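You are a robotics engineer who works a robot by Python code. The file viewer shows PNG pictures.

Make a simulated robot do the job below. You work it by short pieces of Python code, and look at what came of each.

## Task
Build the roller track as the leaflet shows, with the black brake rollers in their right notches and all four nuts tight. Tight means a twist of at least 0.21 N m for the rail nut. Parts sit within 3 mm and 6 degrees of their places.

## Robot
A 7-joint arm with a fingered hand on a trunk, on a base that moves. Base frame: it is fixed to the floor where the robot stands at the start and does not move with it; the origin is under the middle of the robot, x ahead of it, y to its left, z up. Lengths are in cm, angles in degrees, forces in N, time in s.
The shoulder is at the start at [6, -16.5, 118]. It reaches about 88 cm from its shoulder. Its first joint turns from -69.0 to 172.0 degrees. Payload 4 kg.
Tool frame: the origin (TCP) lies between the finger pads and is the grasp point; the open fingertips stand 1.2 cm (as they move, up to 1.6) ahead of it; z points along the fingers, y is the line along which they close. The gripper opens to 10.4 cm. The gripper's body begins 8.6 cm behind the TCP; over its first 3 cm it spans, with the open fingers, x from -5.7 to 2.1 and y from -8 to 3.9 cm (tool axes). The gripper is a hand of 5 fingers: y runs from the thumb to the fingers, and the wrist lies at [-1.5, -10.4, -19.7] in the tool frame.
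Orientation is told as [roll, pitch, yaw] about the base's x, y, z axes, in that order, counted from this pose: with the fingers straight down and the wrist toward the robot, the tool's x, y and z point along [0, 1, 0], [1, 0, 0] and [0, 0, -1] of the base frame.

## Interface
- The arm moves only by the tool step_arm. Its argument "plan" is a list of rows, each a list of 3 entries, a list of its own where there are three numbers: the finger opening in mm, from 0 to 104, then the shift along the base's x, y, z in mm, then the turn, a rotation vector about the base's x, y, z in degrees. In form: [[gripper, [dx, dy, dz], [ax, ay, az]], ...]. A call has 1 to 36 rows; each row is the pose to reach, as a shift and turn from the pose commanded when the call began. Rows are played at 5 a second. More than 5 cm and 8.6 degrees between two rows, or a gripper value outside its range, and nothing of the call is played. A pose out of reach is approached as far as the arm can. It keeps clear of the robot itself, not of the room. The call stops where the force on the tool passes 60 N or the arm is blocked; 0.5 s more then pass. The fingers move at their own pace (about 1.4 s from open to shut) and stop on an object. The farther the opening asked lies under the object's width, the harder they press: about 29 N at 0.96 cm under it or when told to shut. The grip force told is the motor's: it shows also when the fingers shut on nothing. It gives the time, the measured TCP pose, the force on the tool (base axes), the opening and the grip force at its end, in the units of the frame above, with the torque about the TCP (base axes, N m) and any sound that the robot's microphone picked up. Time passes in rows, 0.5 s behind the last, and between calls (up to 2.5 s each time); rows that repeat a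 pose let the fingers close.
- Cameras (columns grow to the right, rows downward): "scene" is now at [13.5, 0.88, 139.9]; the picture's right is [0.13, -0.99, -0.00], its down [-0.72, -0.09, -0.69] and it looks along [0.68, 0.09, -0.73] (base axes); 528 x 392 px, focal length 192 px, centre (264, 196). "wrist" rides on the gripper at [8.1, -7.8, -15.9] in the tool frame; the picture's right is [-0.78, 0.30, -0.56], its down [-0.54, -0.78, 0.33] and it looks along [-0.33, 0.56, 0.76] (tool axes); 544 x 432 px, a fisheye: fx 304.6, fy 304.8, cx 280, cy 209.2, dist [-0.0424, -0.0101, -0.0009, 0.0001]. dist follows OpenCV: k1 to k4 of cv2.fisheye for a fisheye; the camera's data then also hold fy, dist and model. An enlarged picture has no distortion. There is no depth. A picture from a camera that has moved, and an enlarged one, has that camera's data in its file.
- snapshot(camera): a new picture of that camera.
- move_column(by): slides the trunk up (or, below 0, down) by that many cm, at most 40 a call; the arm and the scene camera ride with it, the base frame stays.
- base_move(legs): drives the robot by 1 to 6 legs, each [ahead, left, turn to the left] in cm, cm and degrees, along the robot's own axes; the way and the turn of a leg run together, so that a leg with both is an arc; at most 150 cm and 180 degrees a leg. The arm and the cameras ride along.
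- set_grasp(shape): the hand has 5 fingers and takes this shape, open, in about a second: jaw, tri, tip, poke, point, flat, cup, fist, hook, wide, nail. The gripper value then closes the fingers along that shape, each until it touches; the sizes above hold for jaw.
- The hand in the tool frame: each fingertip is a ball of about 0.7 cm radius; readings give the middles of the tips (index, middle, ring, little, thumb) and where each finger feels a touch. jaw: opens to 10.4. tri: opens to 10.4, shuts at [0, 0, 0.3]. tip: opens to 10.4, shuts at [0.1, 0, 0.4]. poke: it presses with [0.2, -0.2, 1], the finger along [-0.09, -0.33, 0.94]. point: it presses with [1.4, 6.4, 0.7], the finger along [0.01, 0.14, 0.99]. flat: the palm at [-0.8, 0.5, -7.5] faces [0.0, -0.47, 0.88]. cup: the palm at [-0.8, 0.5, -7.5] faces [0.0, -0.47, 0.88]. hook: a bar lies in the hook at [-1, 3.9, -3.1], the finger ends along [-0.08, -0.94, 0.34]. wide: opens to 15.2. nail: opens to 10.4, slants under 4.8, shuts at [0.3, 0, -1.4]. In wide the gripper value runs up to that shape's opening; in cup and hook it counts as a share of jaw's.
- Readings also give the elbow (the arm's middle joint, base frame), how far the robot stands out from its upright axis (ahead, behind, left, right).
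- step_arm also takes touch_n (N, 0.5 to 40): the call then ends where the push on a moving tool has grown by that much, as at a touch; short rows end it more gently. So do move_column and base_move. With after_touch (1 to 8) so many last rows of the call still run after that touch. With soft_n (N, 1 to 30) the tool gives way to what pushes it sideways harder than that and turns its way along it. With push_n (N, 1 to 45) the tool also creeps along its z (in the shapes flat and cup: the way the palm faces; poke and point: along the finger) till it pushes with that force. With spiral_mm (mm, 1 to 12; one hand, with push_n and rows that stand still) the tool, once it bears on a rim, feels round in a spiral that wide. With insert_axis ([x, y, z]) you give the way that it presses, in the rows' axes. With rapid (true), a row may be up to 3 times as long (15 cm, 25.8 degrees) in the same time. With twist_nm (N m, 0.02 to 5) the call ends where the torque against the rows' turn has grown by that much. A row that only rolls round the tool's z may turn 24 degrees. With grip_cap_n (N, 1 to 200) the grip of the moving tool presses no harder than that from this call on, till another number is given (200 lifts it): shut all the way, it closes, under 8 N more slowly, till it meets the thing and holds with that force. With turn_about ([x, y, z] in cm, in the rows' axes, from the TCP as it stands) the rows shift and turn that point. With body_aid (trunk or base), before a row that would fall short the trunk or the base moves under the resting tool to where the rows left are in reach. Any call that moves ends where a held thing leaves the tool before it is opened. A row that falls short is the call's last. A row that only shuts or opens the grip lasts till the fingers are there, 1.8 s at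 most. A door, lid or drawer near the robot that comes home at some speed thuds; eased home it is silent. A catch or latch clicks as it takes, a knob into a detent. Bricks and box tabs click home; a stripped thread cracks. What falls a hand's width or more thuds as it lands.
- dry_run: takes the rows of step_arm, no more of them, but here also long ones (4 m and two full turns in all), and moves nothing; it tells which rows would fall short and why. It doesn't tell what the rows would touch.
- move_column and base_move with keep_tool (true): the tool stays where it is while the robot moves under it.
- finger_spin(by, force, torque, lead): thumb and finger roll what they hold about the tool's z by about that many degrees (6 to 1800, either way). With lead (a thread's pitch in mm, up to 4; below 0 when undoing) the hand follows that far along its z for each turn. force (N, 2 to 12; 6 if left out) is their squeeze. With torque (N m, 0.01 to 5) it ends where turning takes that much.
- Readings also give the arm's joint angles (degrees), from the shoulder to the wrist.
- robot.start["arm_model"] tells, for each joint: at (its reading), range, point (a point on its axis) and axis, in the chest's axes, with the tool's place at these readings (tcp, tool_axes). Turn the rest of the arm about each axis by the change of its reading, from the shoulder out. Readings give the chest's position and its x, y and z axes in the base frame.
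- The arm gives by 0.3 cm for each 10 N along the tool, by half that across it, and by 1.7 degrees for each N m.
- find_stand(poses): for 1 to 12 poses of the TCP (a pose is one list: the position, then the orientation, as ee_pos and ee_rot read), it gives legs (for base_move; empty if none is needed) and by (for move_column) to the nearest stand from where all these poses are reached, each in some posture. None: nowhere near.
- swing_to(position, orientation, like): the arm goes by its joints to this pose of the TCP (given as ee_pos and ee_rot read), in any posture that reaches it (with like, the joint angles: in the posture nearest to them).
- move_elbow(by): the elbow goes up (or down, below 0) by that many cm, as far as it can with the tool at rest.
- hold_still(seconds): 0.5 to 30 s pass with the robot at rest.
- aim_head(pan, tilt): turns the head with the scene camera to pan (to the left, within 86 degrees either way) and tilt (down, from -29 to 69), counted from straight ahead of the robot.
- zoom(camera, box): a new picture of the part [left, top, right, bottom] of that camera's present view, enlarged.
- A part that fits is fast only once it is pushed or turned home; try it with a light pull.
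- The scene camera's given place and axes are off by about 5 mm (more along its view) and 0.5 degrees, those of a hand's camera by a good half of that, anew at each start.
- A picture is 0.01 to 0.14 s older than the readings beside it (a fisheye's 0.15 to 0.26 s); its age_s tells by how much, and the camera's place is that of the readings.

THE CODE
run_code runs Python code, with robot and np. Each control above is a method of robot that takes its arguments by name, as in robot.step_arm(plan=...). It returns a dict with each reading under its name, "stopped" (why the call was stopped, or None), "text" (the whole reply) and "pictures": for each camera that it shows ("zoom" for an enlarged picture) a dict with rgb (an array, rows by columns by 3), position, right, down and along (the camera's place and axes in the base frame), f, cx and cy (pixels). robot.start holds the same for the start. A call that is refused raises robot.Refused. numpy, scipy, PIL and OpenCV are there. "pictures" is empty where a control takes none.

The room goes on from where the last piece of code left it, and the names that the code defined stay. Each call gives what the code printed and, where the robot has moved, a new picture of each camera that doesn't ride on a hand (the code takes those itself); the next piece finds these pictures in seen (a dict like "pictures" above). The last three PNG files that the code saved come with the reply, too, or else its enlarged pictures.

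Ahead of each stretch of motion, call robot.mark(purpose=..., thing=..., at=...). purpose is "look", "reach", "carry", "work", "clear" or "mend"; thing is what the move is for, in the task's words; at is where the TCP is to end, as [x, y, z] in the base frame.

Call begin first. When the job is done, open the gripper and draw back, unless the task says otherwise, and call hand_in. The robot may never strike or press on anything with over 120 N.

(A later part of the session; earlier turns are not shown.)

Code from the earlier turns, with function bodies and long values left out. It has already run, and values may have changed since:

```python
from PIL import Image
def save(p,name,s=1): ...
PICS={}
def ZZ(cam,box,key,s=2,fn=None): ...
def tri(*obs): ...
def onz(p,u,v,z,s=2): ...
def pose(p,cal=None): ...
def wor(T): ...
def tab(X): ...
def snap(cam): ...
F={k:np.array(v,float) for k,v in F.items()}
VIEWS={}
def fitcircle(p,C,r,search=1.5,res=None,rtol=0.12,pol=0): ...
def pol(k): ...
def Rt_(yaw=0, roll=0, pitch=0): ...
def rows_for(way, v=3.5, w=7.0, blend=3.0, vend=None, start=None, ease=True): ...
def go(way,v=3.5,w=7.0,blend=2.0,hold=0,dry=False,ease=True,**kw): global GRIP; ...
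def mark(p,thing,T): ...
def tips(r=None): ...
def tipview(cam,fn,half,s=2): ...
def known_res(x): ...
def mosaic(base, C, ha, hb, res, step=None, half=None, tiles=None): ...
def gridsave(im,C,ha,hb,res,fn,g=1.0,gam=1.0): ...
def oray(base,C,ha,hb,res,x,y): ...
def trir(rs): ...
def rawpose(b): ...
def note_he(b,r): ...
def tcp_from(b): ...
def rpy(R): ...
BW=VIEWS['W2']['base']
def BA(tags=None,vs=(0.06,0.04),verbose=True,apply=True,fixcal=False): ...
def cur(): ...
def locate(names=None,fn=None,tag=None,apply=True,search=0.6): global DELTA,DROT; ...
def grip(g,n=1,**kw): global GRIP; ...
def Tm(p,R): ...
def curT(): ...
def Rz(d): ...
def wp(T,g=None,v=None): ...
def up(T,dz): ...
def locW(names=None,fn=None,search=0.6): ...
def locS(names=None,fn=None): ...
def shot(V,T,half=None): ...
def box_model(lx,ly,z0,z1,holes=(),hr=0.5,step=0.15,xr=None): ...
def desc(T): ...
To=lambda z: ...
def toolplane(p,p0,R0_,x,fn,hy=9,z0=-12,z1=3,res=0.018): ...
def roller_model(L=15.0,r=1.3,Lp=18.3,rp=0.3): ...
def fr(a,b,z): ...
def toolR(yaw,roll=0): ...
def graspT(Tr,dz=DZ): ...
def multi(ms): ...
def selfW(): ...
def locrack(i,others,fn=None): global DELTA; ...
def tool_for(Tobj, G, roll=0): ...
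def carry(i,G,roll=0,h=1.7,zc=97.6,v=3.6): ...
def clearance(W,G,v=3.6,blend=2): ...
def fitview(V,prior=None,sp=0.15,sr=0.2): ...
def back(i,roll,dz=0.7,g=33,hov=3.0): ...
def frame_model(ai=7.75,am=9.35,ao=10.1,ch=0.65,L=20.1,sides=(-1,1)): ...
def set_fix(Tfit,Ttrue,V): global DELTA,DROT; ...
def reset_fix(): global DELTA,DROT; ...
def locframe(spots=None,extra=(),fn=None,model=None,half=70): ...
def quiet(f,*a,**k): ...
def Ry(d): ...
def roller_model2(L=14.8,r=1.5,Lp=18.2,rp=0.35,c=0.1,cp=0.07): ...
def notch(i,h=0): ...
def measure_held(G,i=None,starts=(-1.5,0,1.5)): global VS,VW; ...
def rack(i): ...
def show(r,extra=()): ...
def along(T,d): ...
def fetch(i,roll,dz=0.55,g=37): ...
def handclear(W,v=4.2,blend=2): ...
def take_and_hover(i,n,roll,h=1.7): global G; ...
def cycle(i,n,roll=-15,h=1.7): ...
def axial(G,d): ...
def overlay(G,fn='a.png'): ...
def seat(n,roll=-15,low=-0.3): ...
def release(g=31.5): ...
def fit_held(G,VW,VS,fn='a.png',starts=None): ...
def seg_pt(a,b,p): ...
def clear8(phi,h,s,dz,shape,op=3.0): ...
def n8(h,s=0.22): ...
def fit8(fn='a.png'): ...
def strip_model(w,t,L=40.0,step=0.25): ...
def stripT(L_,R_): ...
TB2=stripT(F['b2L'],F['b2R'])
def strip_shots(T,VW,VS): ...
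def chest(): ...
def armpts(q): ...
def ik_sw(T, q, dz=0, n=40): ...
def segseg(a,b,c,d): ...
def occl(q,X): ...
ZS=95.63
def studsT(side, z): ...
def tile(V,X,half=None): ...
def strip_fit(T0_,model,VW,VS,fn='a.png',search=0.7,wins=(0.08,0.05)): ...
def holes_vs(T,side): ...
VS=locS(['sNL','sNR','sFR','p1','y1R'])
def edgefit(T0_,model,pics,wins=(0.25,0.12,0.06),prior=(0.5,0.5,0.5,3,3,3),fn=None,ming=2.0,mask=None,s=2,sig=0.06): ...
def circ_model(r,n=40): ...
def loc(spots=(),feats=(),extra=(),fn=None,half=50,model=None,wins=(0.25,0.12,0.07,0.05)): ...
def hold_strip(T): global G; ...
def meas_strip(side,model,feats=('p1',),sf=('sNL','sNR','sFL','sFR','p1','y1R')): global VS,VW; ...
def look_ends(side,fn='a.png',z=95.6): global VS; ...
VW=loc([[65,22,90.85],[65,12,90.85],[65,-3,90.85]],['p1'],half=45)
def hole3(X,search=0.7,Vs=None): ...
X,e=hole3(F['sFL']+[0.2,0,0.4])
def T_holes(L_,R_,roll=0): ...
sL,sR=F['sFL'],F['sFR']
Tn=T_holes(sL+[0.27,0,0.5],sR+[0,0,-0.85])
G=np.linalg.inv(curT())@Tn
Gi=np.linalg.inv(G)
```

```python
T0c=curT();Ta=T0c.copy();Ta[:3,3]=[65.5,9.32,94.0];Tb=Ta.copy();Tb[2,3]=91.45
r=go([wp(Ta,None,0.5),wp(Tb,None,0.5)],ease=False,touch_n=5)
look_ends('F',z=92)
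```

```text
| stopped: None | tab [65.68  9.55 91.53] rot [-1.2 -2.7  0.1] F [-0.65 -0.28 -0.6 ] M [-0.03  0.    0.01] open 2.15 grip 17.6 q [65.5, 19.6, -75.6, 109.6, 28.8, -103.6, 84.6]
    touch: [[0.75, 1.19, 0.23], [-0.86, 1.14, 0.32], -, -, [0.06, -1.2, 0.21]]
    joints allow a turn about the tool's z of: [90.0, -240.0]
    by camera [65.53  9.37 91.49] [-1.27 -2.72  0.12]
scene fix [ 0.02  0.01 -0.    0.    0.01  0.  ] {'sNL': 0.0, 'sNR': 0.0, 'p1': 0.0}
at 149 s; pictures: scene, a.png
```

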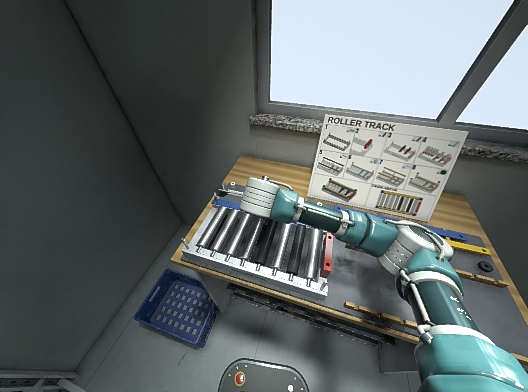

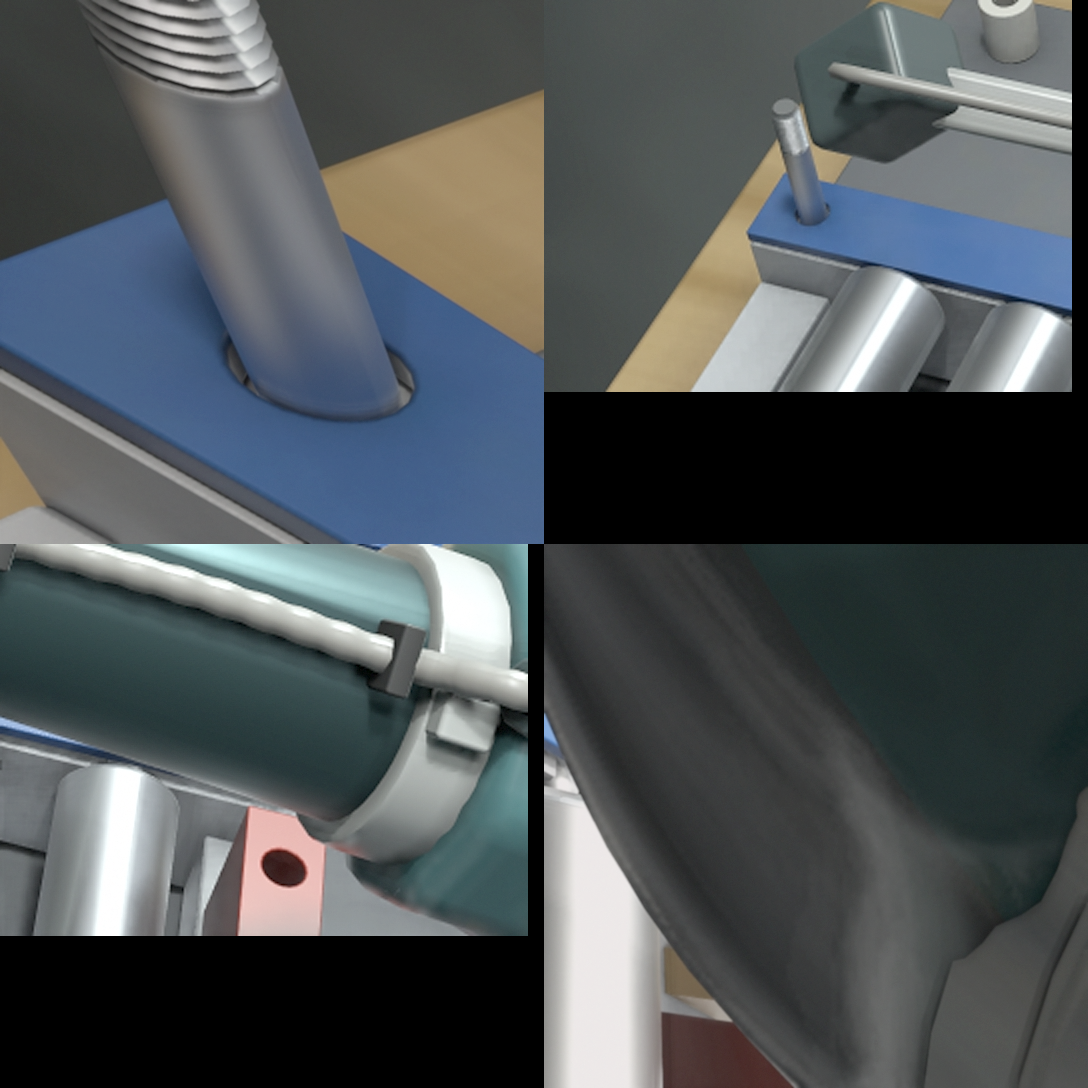

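```python
VW=selfW()
PICS['lS']=tile(VS,[90,-15,98],75);save(PICS['lS'],'a.png',2)
PICS['lW']=tile(VW,[92,0,108],50);save(PICS['lW'],'b.png',2)
for k,(a,b) in {'nutBR':((367,139),(749,74)),'cornerBR':((432,152),(820,141))}.items():
    X,e=tri(('s0c',*a),('w0d',*b));print(k,tab(X),e)
```

```text
nutBR [ 83.72 -37.91  87.13] [0.030003875307474195, 0.030003875307488936]
cornerBR [ 83.69 -43.26  85.13] [0.07895215735116984, 0.07895215735117926]
at 149 s; pictures: a.png, b.png
```

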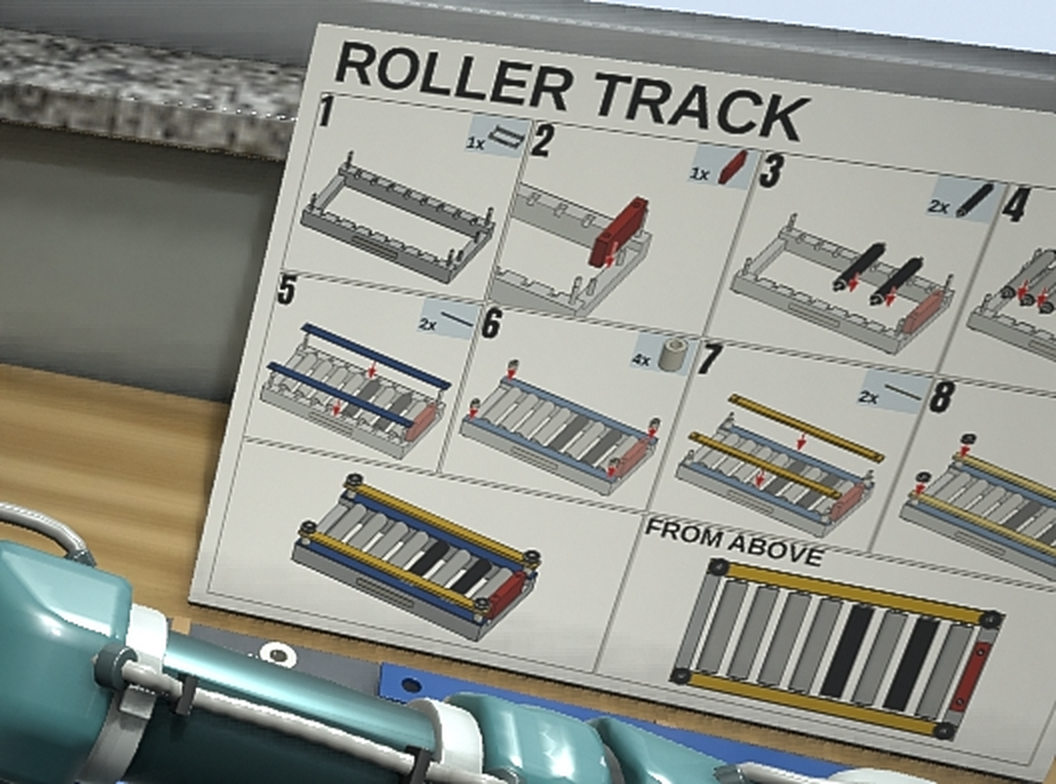

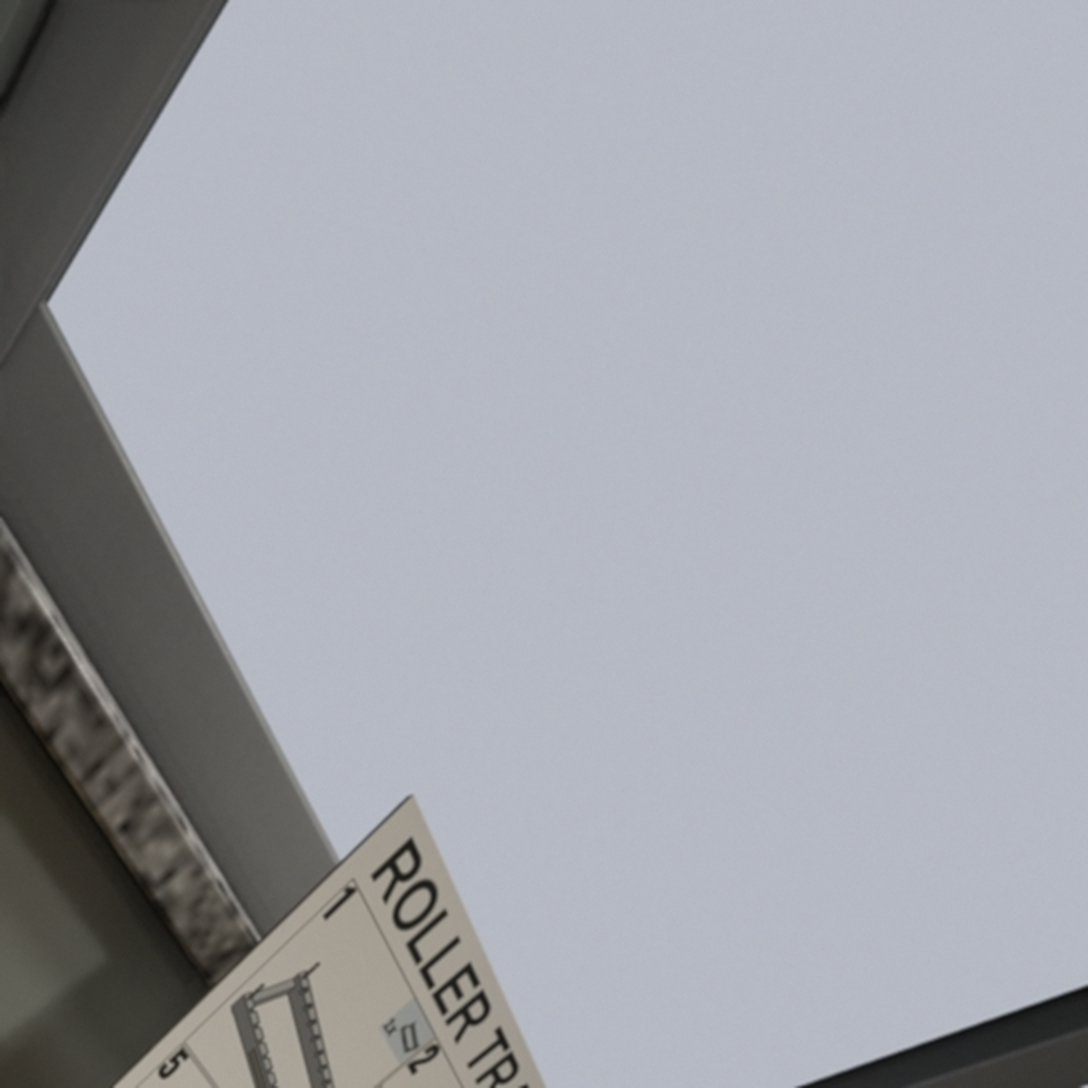

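```python
X,e=tri(('lS',318,23),('lW',412,795));print('top left',tab(X),e)
X,e=tri(('lS',320,93),('lW',355,880));print('inner',tab(X),e)
for z in(85.6,85.9,86.2):print(z,tab(onz('lS',189,603,z)),tab(onz('lS',1030,778,z)))
for nm in ('W2',):
    p=VIEWS['W2']['tiles']['b2L']
    for z in(85.6,85.9,86.2):print(z,tab(onz(p,728,140,z)),tab(onz(p,568,1080,z)))
```

```text
top left [ 97.99  -0.95 111.43] [0.03545591908853374, 0.035455919088524336]
inner [ 96.1   -1.81 108.84] [0.06205103007207259, 0.062051030072057645]
85.6 [82.62 -1.13 85.6 ] [ 83.29 -42.44  85.6 ]
85.9 [82.32 -1.13 85.9 ] [ 82.99 -42.22  85.9 ]
86.2 [82.03 -1.13 86.2 ] [ 82.69 -41.99  86.2 ]
85.6 [82.83 -6.33 85.6 ] [ 82.98 -18.38  85.6 ]
85.9 [82.55 -6.44 85.9 ] [ 82.71 -18.39  85.9 ]
86.2 [82.28 -6.54 86.2 ] [ 82.43 -18.4   86.2 ]
at 149 s; pictures: none, as the robot has not moved
```

```python
mark('clear','blue strip',curT()[:3,3]+[0,0,4]);grip(30,1)
cB2=TB2[:3,3];yB2=desc(TB2)[5];T0c=curT()
Tg=Tm([cB2[0]+0.12,cB2[1],87.72],toolR(yB2))
W=[wp(up(T0c,5.5),None,2.0),([70,-4,98.5],Rt_(0),29),([77.5,-28,95],None),wp(up(Tg,2.6),29,2)]
mark('reach','blue strip',Tg[:3,3]);go(W,v=4.2,dry=True)
r=go(W,v=4.2,hold=2);print(tab(r['elbow']))
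VW=locW(['b2L','y2L','n0','p3','p4','n1','n2','b2R','y2R','p2'],fn='b.png');print(cur()[0],r['fingertips']);save(BW,'c.png',2)
VS=locS(['sNL','sFL','sNR','sFR','p1']);save(shot(VS,[60,9,91],100),'a.png',2)
```

```text
| stopped: None | tab [65.67  9.57 91.54] rot [-1.4 -2.6  0.1] F [ 0.06 -0.13  0.2 ] M [ 0.02  0.   -0.01] open 3.03 grip 0.0 q [65.5, 19.6, -75.6, 109.5, 28.9, -103.6, 84.6]
    mean force: [-0.08, -0.13, -0.45]
    fingertips: [[0.76, 2.07, 0.44], [-0.81, 2.09, 0.46], [-2.47, -0.67, -5.97], [-3.62, -0.77, -6.56], [0.0, -2.19, 0.34]]
    joints allow a turn about the tool's z of: [90.0, -240.0]
    by camera [65.52  9.39 91.5 ] [-1.3  -2.7   0.12]
18 every row is in reach
fingertips at the last pose, as now bent (base frame): [[86.0, 1.3, 89.9], [86.6, -0.2, 89.9], [84.5, -2.8, 96.3], [84.8, -3.8, 96.9], [82.3, -1.0, 90.0]]
| stopped: None | tab [ 78.26 -31.48  90.26] rot [ 0.  -0.1 -0.4] F [ 0.43 -0.28 -0.1 ] M [-0.04 -0.01 -0.02] open 3.1 grip 0.1 q [54.6, 71.3, -58.5, 97.2, 56.2, -58.7, 39.9]
    mean force: [0.08, 0.29, -0.2]
    joints allow a turn about the tool's z of: [170.0, -130.0]
    by camera [ 78.26 -31.16  90.31] [ 0.02  0.   -0.32]
[ 39.54 -48.23 111.21]
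locate L48 delta [ 0.18 -0.07 -0.14] rot [ 0.05 -0.01  0.03] sd [0.04 0.02 0.01] {'b2L': 0.0, 'y2L': 0.01, 'n0': 0.01, 'p3': 0.0, 'p4': 0.01, 'n1': 0.02, 'n2': 0.01, 'y2R': 0.01}
[ 78.44 -31.23  90.17] [[0.78, 2.19, 0.39], [-0.84, 2.23, 0.46], [-2.5, -0.69, -5.52], [-3.67, -0.83, -6.11], [0.0, -2.19, 0.34]]
scene fix [ 0.02  0.01 -0.   -0.   -0.    0.  ] {'sNL': 0.0, 'sFL': 0.01, 'sNR': 0.0, 'sFR': 0.0, 'p1': 0.0}
at 155 s; pictures: scene, b.png, c.png, a.png
```

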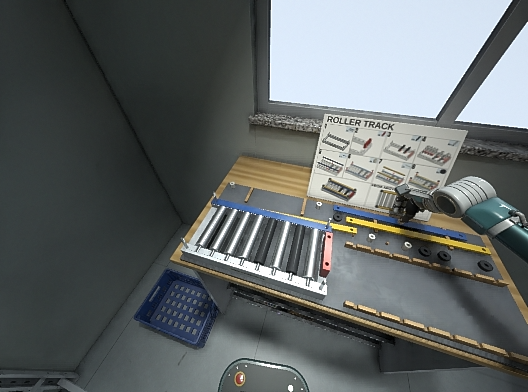

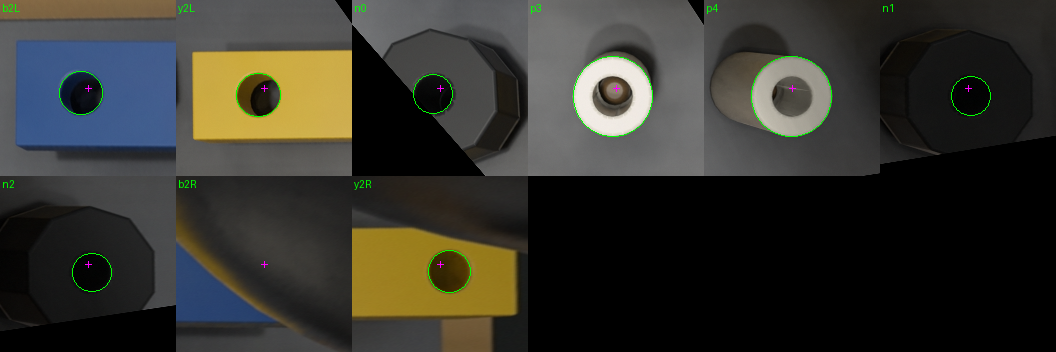

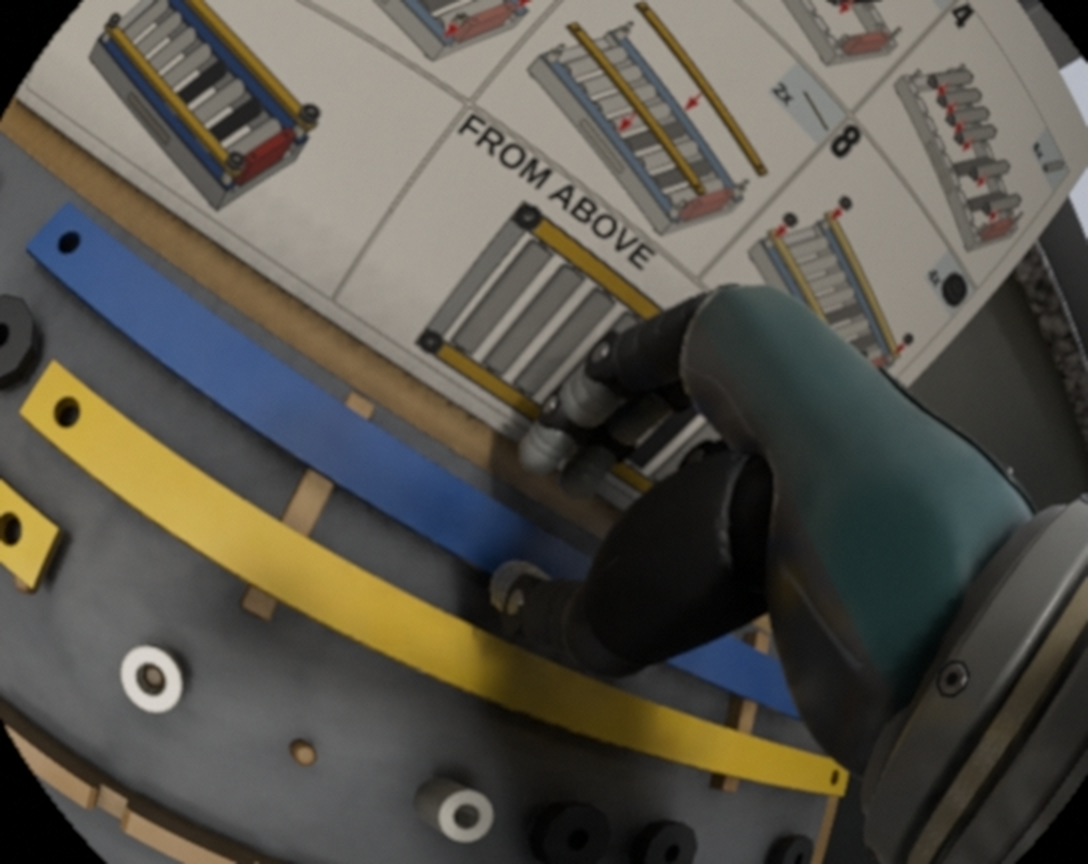

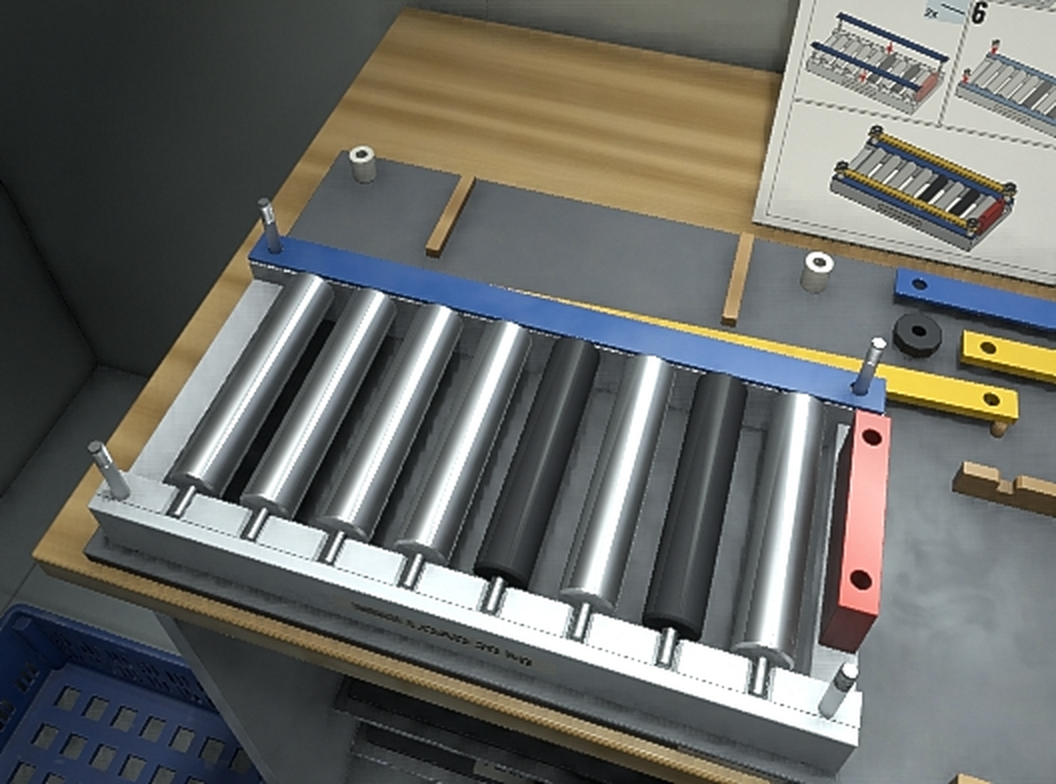

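```python
r=go([wp(up(Tg,1.2),29,0.5),wp(Tg,29,0.35)],ease=False,touch_n=5)
VW=locW(['b2L','y2L','p3','p4','n1']);print(cur()[0],r['fingertips'])
if not r['stopped'] and abs(cur()[0][2]-87.72)<0.15:
    Tc=curT();r=grip(10,1,grip_cap_n=18);G=np.linalg.inv(Tc)@TB2;print(G[:3,3])
save(BW,'c.png',2)
```

```text
| stopped: None | tab [ 78.04 -31.15  87.77] rot [ 0.1 -0.1 -0.8] F [-0.28 -0.43  0.9 ] M [ 0.   -0.02  0.01] open 3.1 grip 0.0 q [52.1, 70.8, -59.2, 96.8, 53.7, -56.2, 42.1]
    joints allow a turn about the tool's z of: [170.0, -130.0]
    by camera [ 78.06 -31.24  87.82] [ 0.02  0.04 -0.75]
locate L50 delta [0.15 0.07 0.22] rot [ 0.08 -0.02 -0.06] sd [0.05 0.03 0.02] {'b2L': 0.01, 'y2L': 0.01, 'p3': 0.0, 'p4': 0.01, 'n1': 0.01}
[ 78.2  -31.17  88.04] [[0.78, 2.19, 0.39], [-0.84, 2.23, 0.46], [-2.5, -0.69, -5.52], [-3.67, -0.83, -6.11], [0.0, -2.19, 0.34]]
at 157 s; pictures: scene, c.png
```

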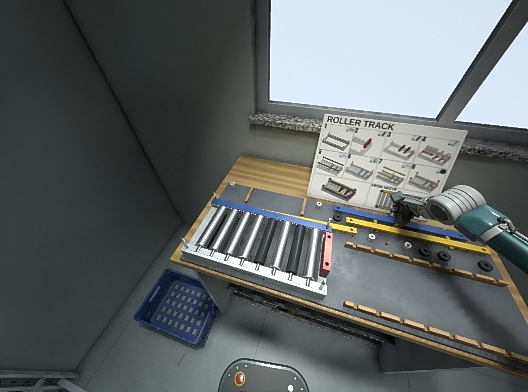

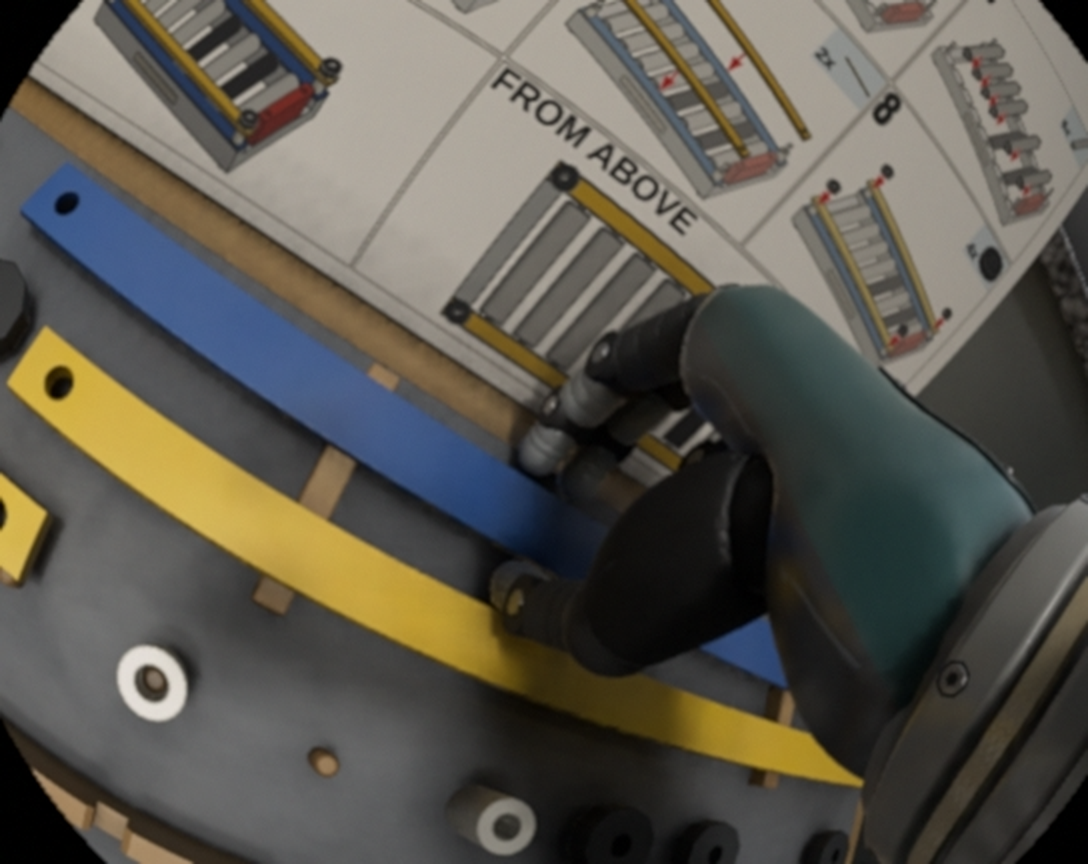

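```python
r=show(robot.hold_still(seconds=0.5))
VW=locW(['b2L','y2L','p3','p4','n1']);print(cur()[0],r['fingertips'])
if abs(cur()[0][2]-87.72)<0.13:
    Tc=curT();r=grip(10,1,grip_cap_n=18);G=np.linalg.inv(Tc)@TB2;print(G[:3,3])
save(BW,'c.png',2)
```

```text
| stopped: None | tab [ 78.03 -31.15  87.78] rot [ 0.1 -0.1 -0.8] F [-0.5   0.09 -0.6 ] M [ 0.01  0.03 -0.01] open 3.1 grip 0.0 q [52.1, 70.8, -59.3, 96.8, 53.7, -56.2, 42.1]
    mean force: [0.05, 0.04, -0.2]
    by camera [ 78.05 -31.23  87.82] [ 0.04  0.02 -0.74]
locate L51 delta [0.12 0.11 0.02] rot [ 0.04  0.1  -0.08] sd [0.05 0.04 0.02] {'b2L': 0.01, 'y2L': 0.2, 'p3': 0.01, 'p4': 0.01, 'n1': 0.01}
[ 78.18 -31.12  87.85] [[0.78, 2.19, 0.39], [-0.84, 2.23, 0.46], [-2.5, -0.69, -5.52], [-3.67, -0.83, -6.11], [0.0, -2.19, 0.34]]
| stopped: None | tab [ 78.04 -31.14  87.77] rot [ 0.1 -0.1 -0.8] F [0.05 0.41 0.7 ] M [0.04 0.05 0.02] open 2.12 grip 18.1 q [52.1, 70.8, -59.3, 96.8, 53.7, -56.2, 42.1]
    mean force: [0.1, 0.04, -0.01]
    fingertips: [[0.89, 1.53, 0.22], [-0.91, 1.67, 0.31], [-2.47, -0.71, -6.06], [-3.52, -0.79, -6.75], [0.02, -1.69, 0.16]]
    touch: [[0.91, 1.16, 0.28], [-0.83, 1.23, 0.33], -, -, [-0.01, -1.28, 0.32]]
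    joints allow a turn about the tool's z of: [170.0, -130.0]
    by camera [ 78.05 -31.23  87.8 ] [ 0.04  0.02 -0.75]
[-0.09 -0.    0.26]
at 158 s; pictures: scene, c.png
```

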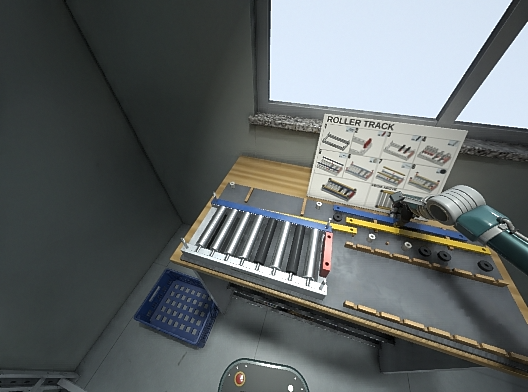

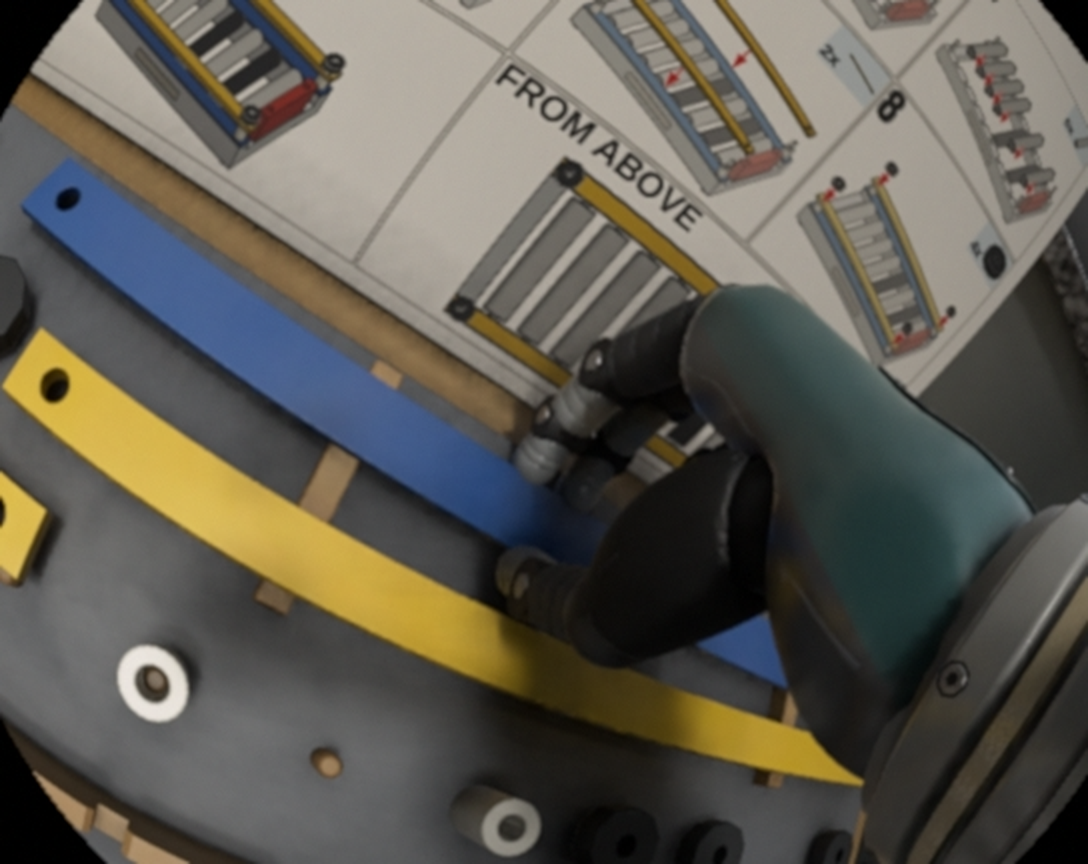

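```python
VW=locW(['p3','p4','n1','n2','b2L']);print(cur()[0])
X=F['b2L'];c=fitcircle(tile(VW,X),X,0.5,0.6);print(c,X)
p=tile(VW,cur()[0]+[0,0.5,-0.3],45);I=Image.fromarray((255*(p['rgb']/255.)**0.55).astype(np.uint8)).resize((1088,1088),Image.BICUBIC);I.save('a.png')
print(np.linalg.inv(curT())@TB2)
```

```text
locate L52 delta [0.12 0.1  0.03] rot [ 0.07 -0.01 -0.02] sd [0.05 0.03 0.02] {'p3': 0.01, 'p4': 0.01, 'n1': 0.01, 'n2': 0.0, 'b2L': 0.01}
[ 78.17 -31.13  87.84]
[ 78.31 -12.74   0.49   1.  ] [ 78.3  -12.73  87.59]
[[ 0.01  1.    0.   -0.08]
 [ 1.   -0.01  0.    0.  ]
 [ 0.    0.   -1.    0.24]
 [ 0.    0.    0.    1.  ]]
at 158 s; pictures: a.png
```

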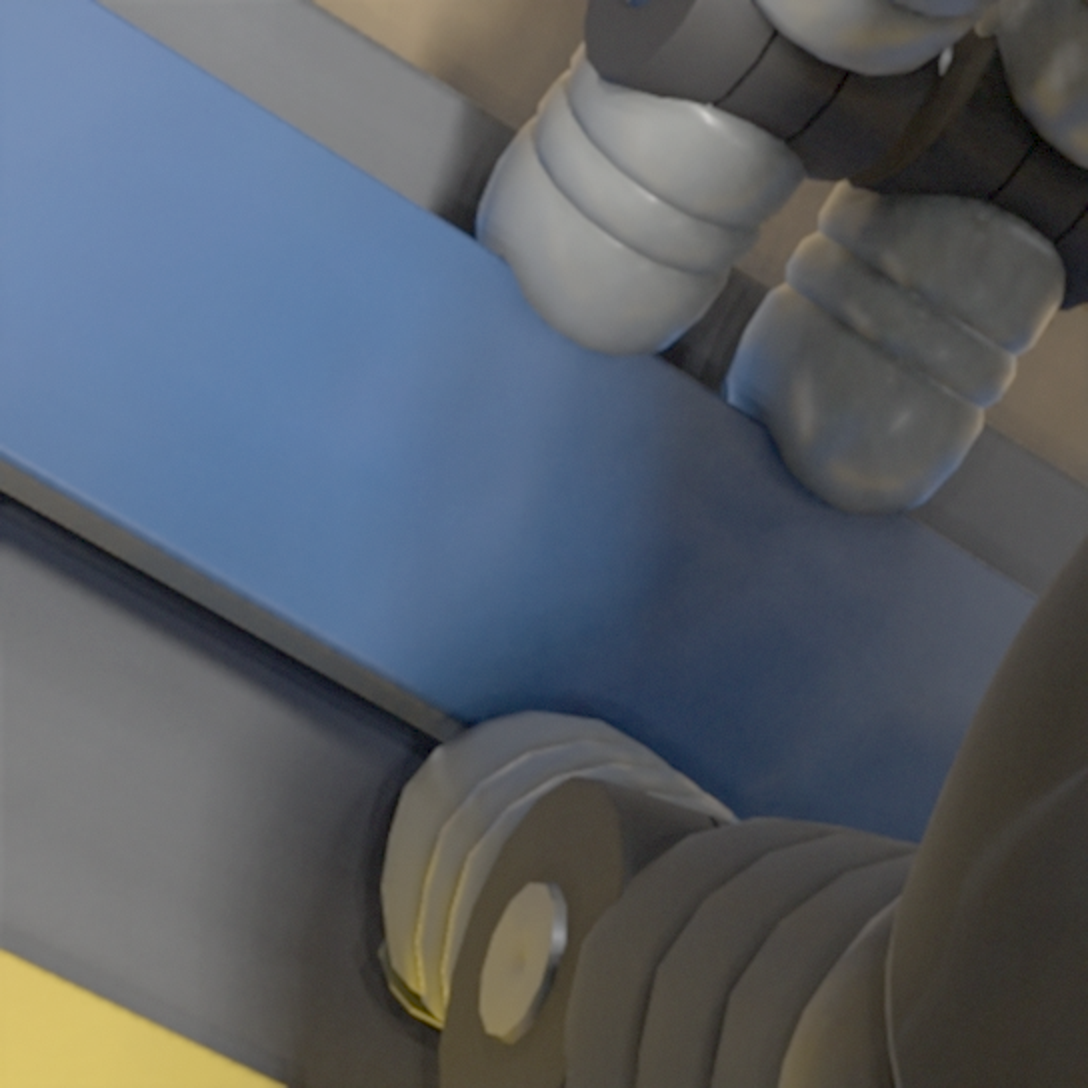

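```python
G=np.linalg.inv(curT())@TB2;Gi=np.linalg.inv(G)
Tt=studsT('N',ZS+0.4+0.8)@Gi;T0c=curT()
Ta=T0c.copy();Ta[2,3]=Tt[2,3]+1.5;Ta[:2,3]+=[-3,2]
Tb=up(Tt,1.3);Tb[:2,3]+=[1.2,-1.5]
W=[wp(up(T0c,3),None,1.2),wp(Ta,None,2.2),wp(Tb),wp(Tt,None,1.0)]
rows=rows_for(W,2.8,7,2);d=robot.dry_run(plan=rows);print(len(rows),d['text'])
```

```text
27 every row is in reach
fingertips at the last pose, as now bent (base frame): [[42.0, 27.4, 96.8], [42.7, 25.8, 96.8], [41.1, 23.4, 103.2], [41.4, 22.5, 103.8], [39.3, 25.4, 96.9]]
at 158 s; pictures: scene
```

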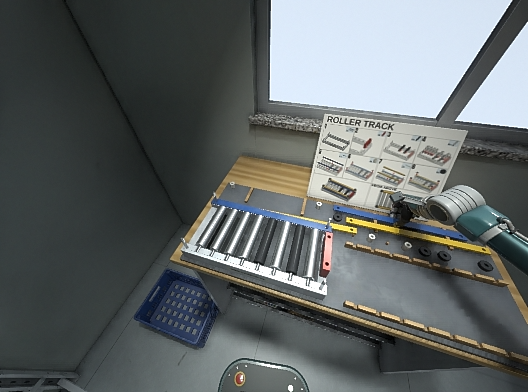

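```python
mark('carry','blue strip',(studsT('N',92.2)@Gi)[:3,3])
r=go(W,v=2.8,hold=3);print(tab(r['elbow']))
VS=locS(['sFL','sFR','p1','p2','y1R','n0']);save(shot(VS,[48,9,96],120),'a.png',2);save(BW,'c.png',2)
```

```text
| stopped: stopped in row 27: the held thing left the tool; the commanded pose is now the measured one | tab [47.95  8.36 97.62] rot [0.2 0.2 0.2] F [-0.3   0.33  1.2 ] M [-0.02  0.02  0.02] open 1.01 grip 0.2 q [99.3, 11.1, -97.2, 134.5, 65.5, -104.9, 131.3]
    joints allow a turn about the tool's z of: [40.0, -290.0]
    heard: thud, thud
    stopped in row 27: the held thing left the tool; the commanded pose is now the measured one
    by camera [47.92  8.41 97.56] [0.09 0.13 0.08]
[ 57.25 -17.53 123.19]
scene fix [ 0.04 -0.03 -0.03  0.03  0.02  0.02] {'sFL': 0.03, 'p1': 0.02, 'y1R': 0.0}
at 165 s; pictures: scene, a.png, c.png
```

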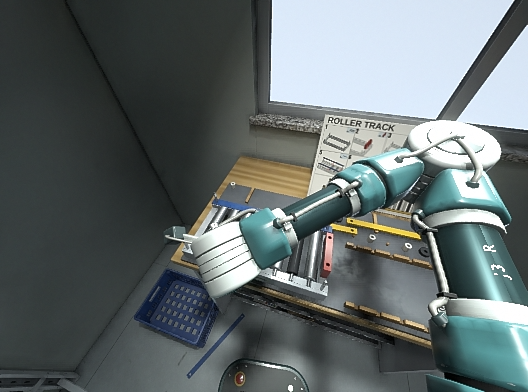

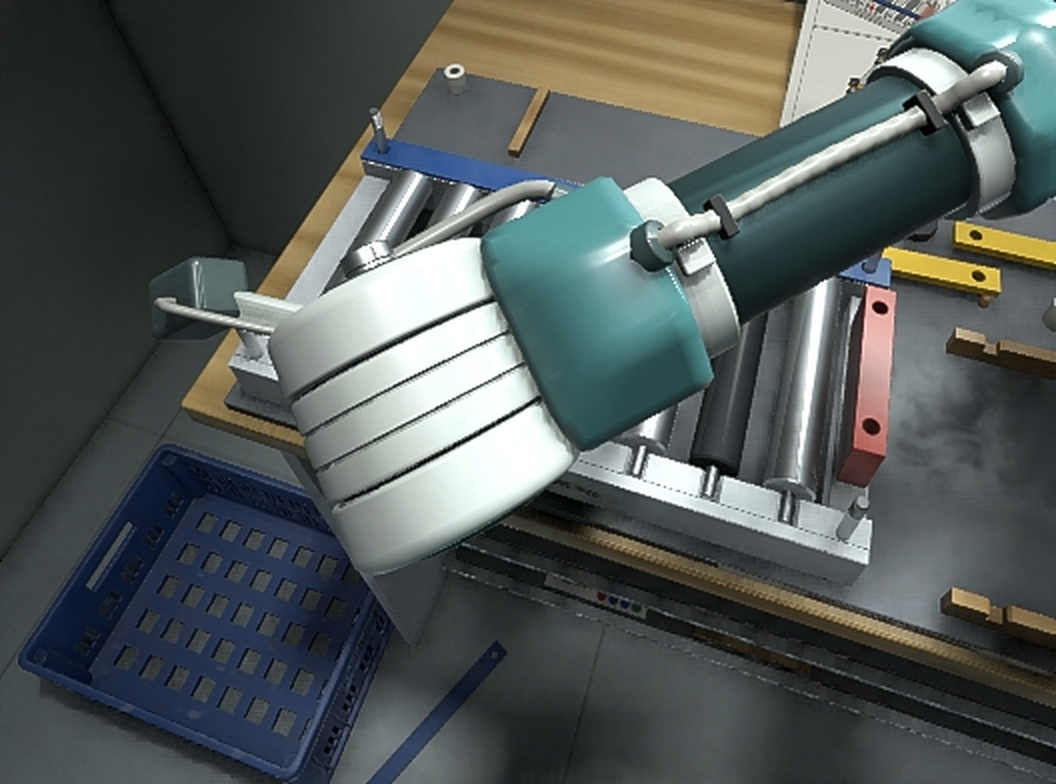

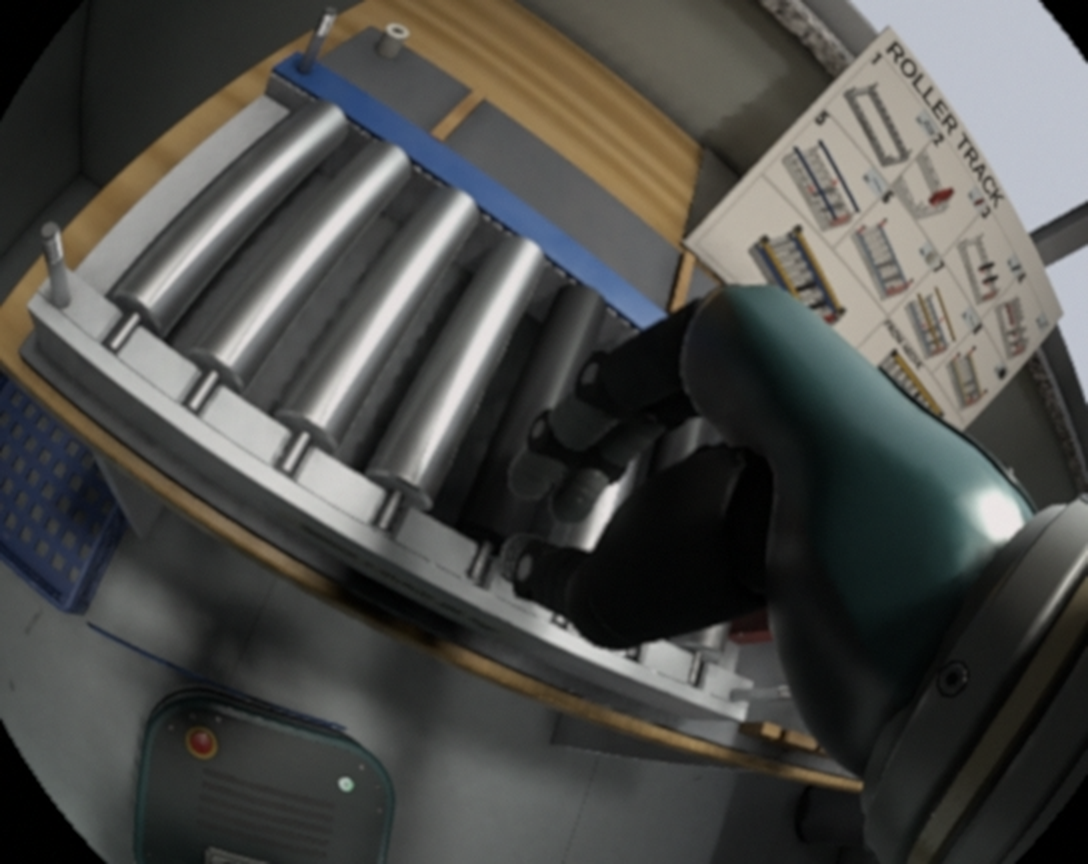

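```python
mark('mend','blue strip',cur()[0])
r=show(robot.hold_still(seconds=1.5))
bS=snap('scene');save(bS,'c.png',2)
PICS['fS']=ZZ('scene',[165,290,275,392],'fS',fn='a.png')
PICS['fW']=ZZ('wrist',[20,270,200,420],'fW',fn='b.png')
```

```text
| stopped: None | tab [47.92  8.43 97.61] rot [0.2 0.2 0.2] F [-0.3 -0.2  0.3] M [ 0.02 -0.02  0.01] open 1.03 grip 0.2 q [99.3, 11.1, -97.2, 134.5, 65.5, -104.9, 131.3]
    mean force: [0.0, -0.27, 0.03]
    by camera [47.9   8.44 97.56] [0.06 0.13 0.11]
at 166 s; pictures: scene, c.png, a.png, b.png
```

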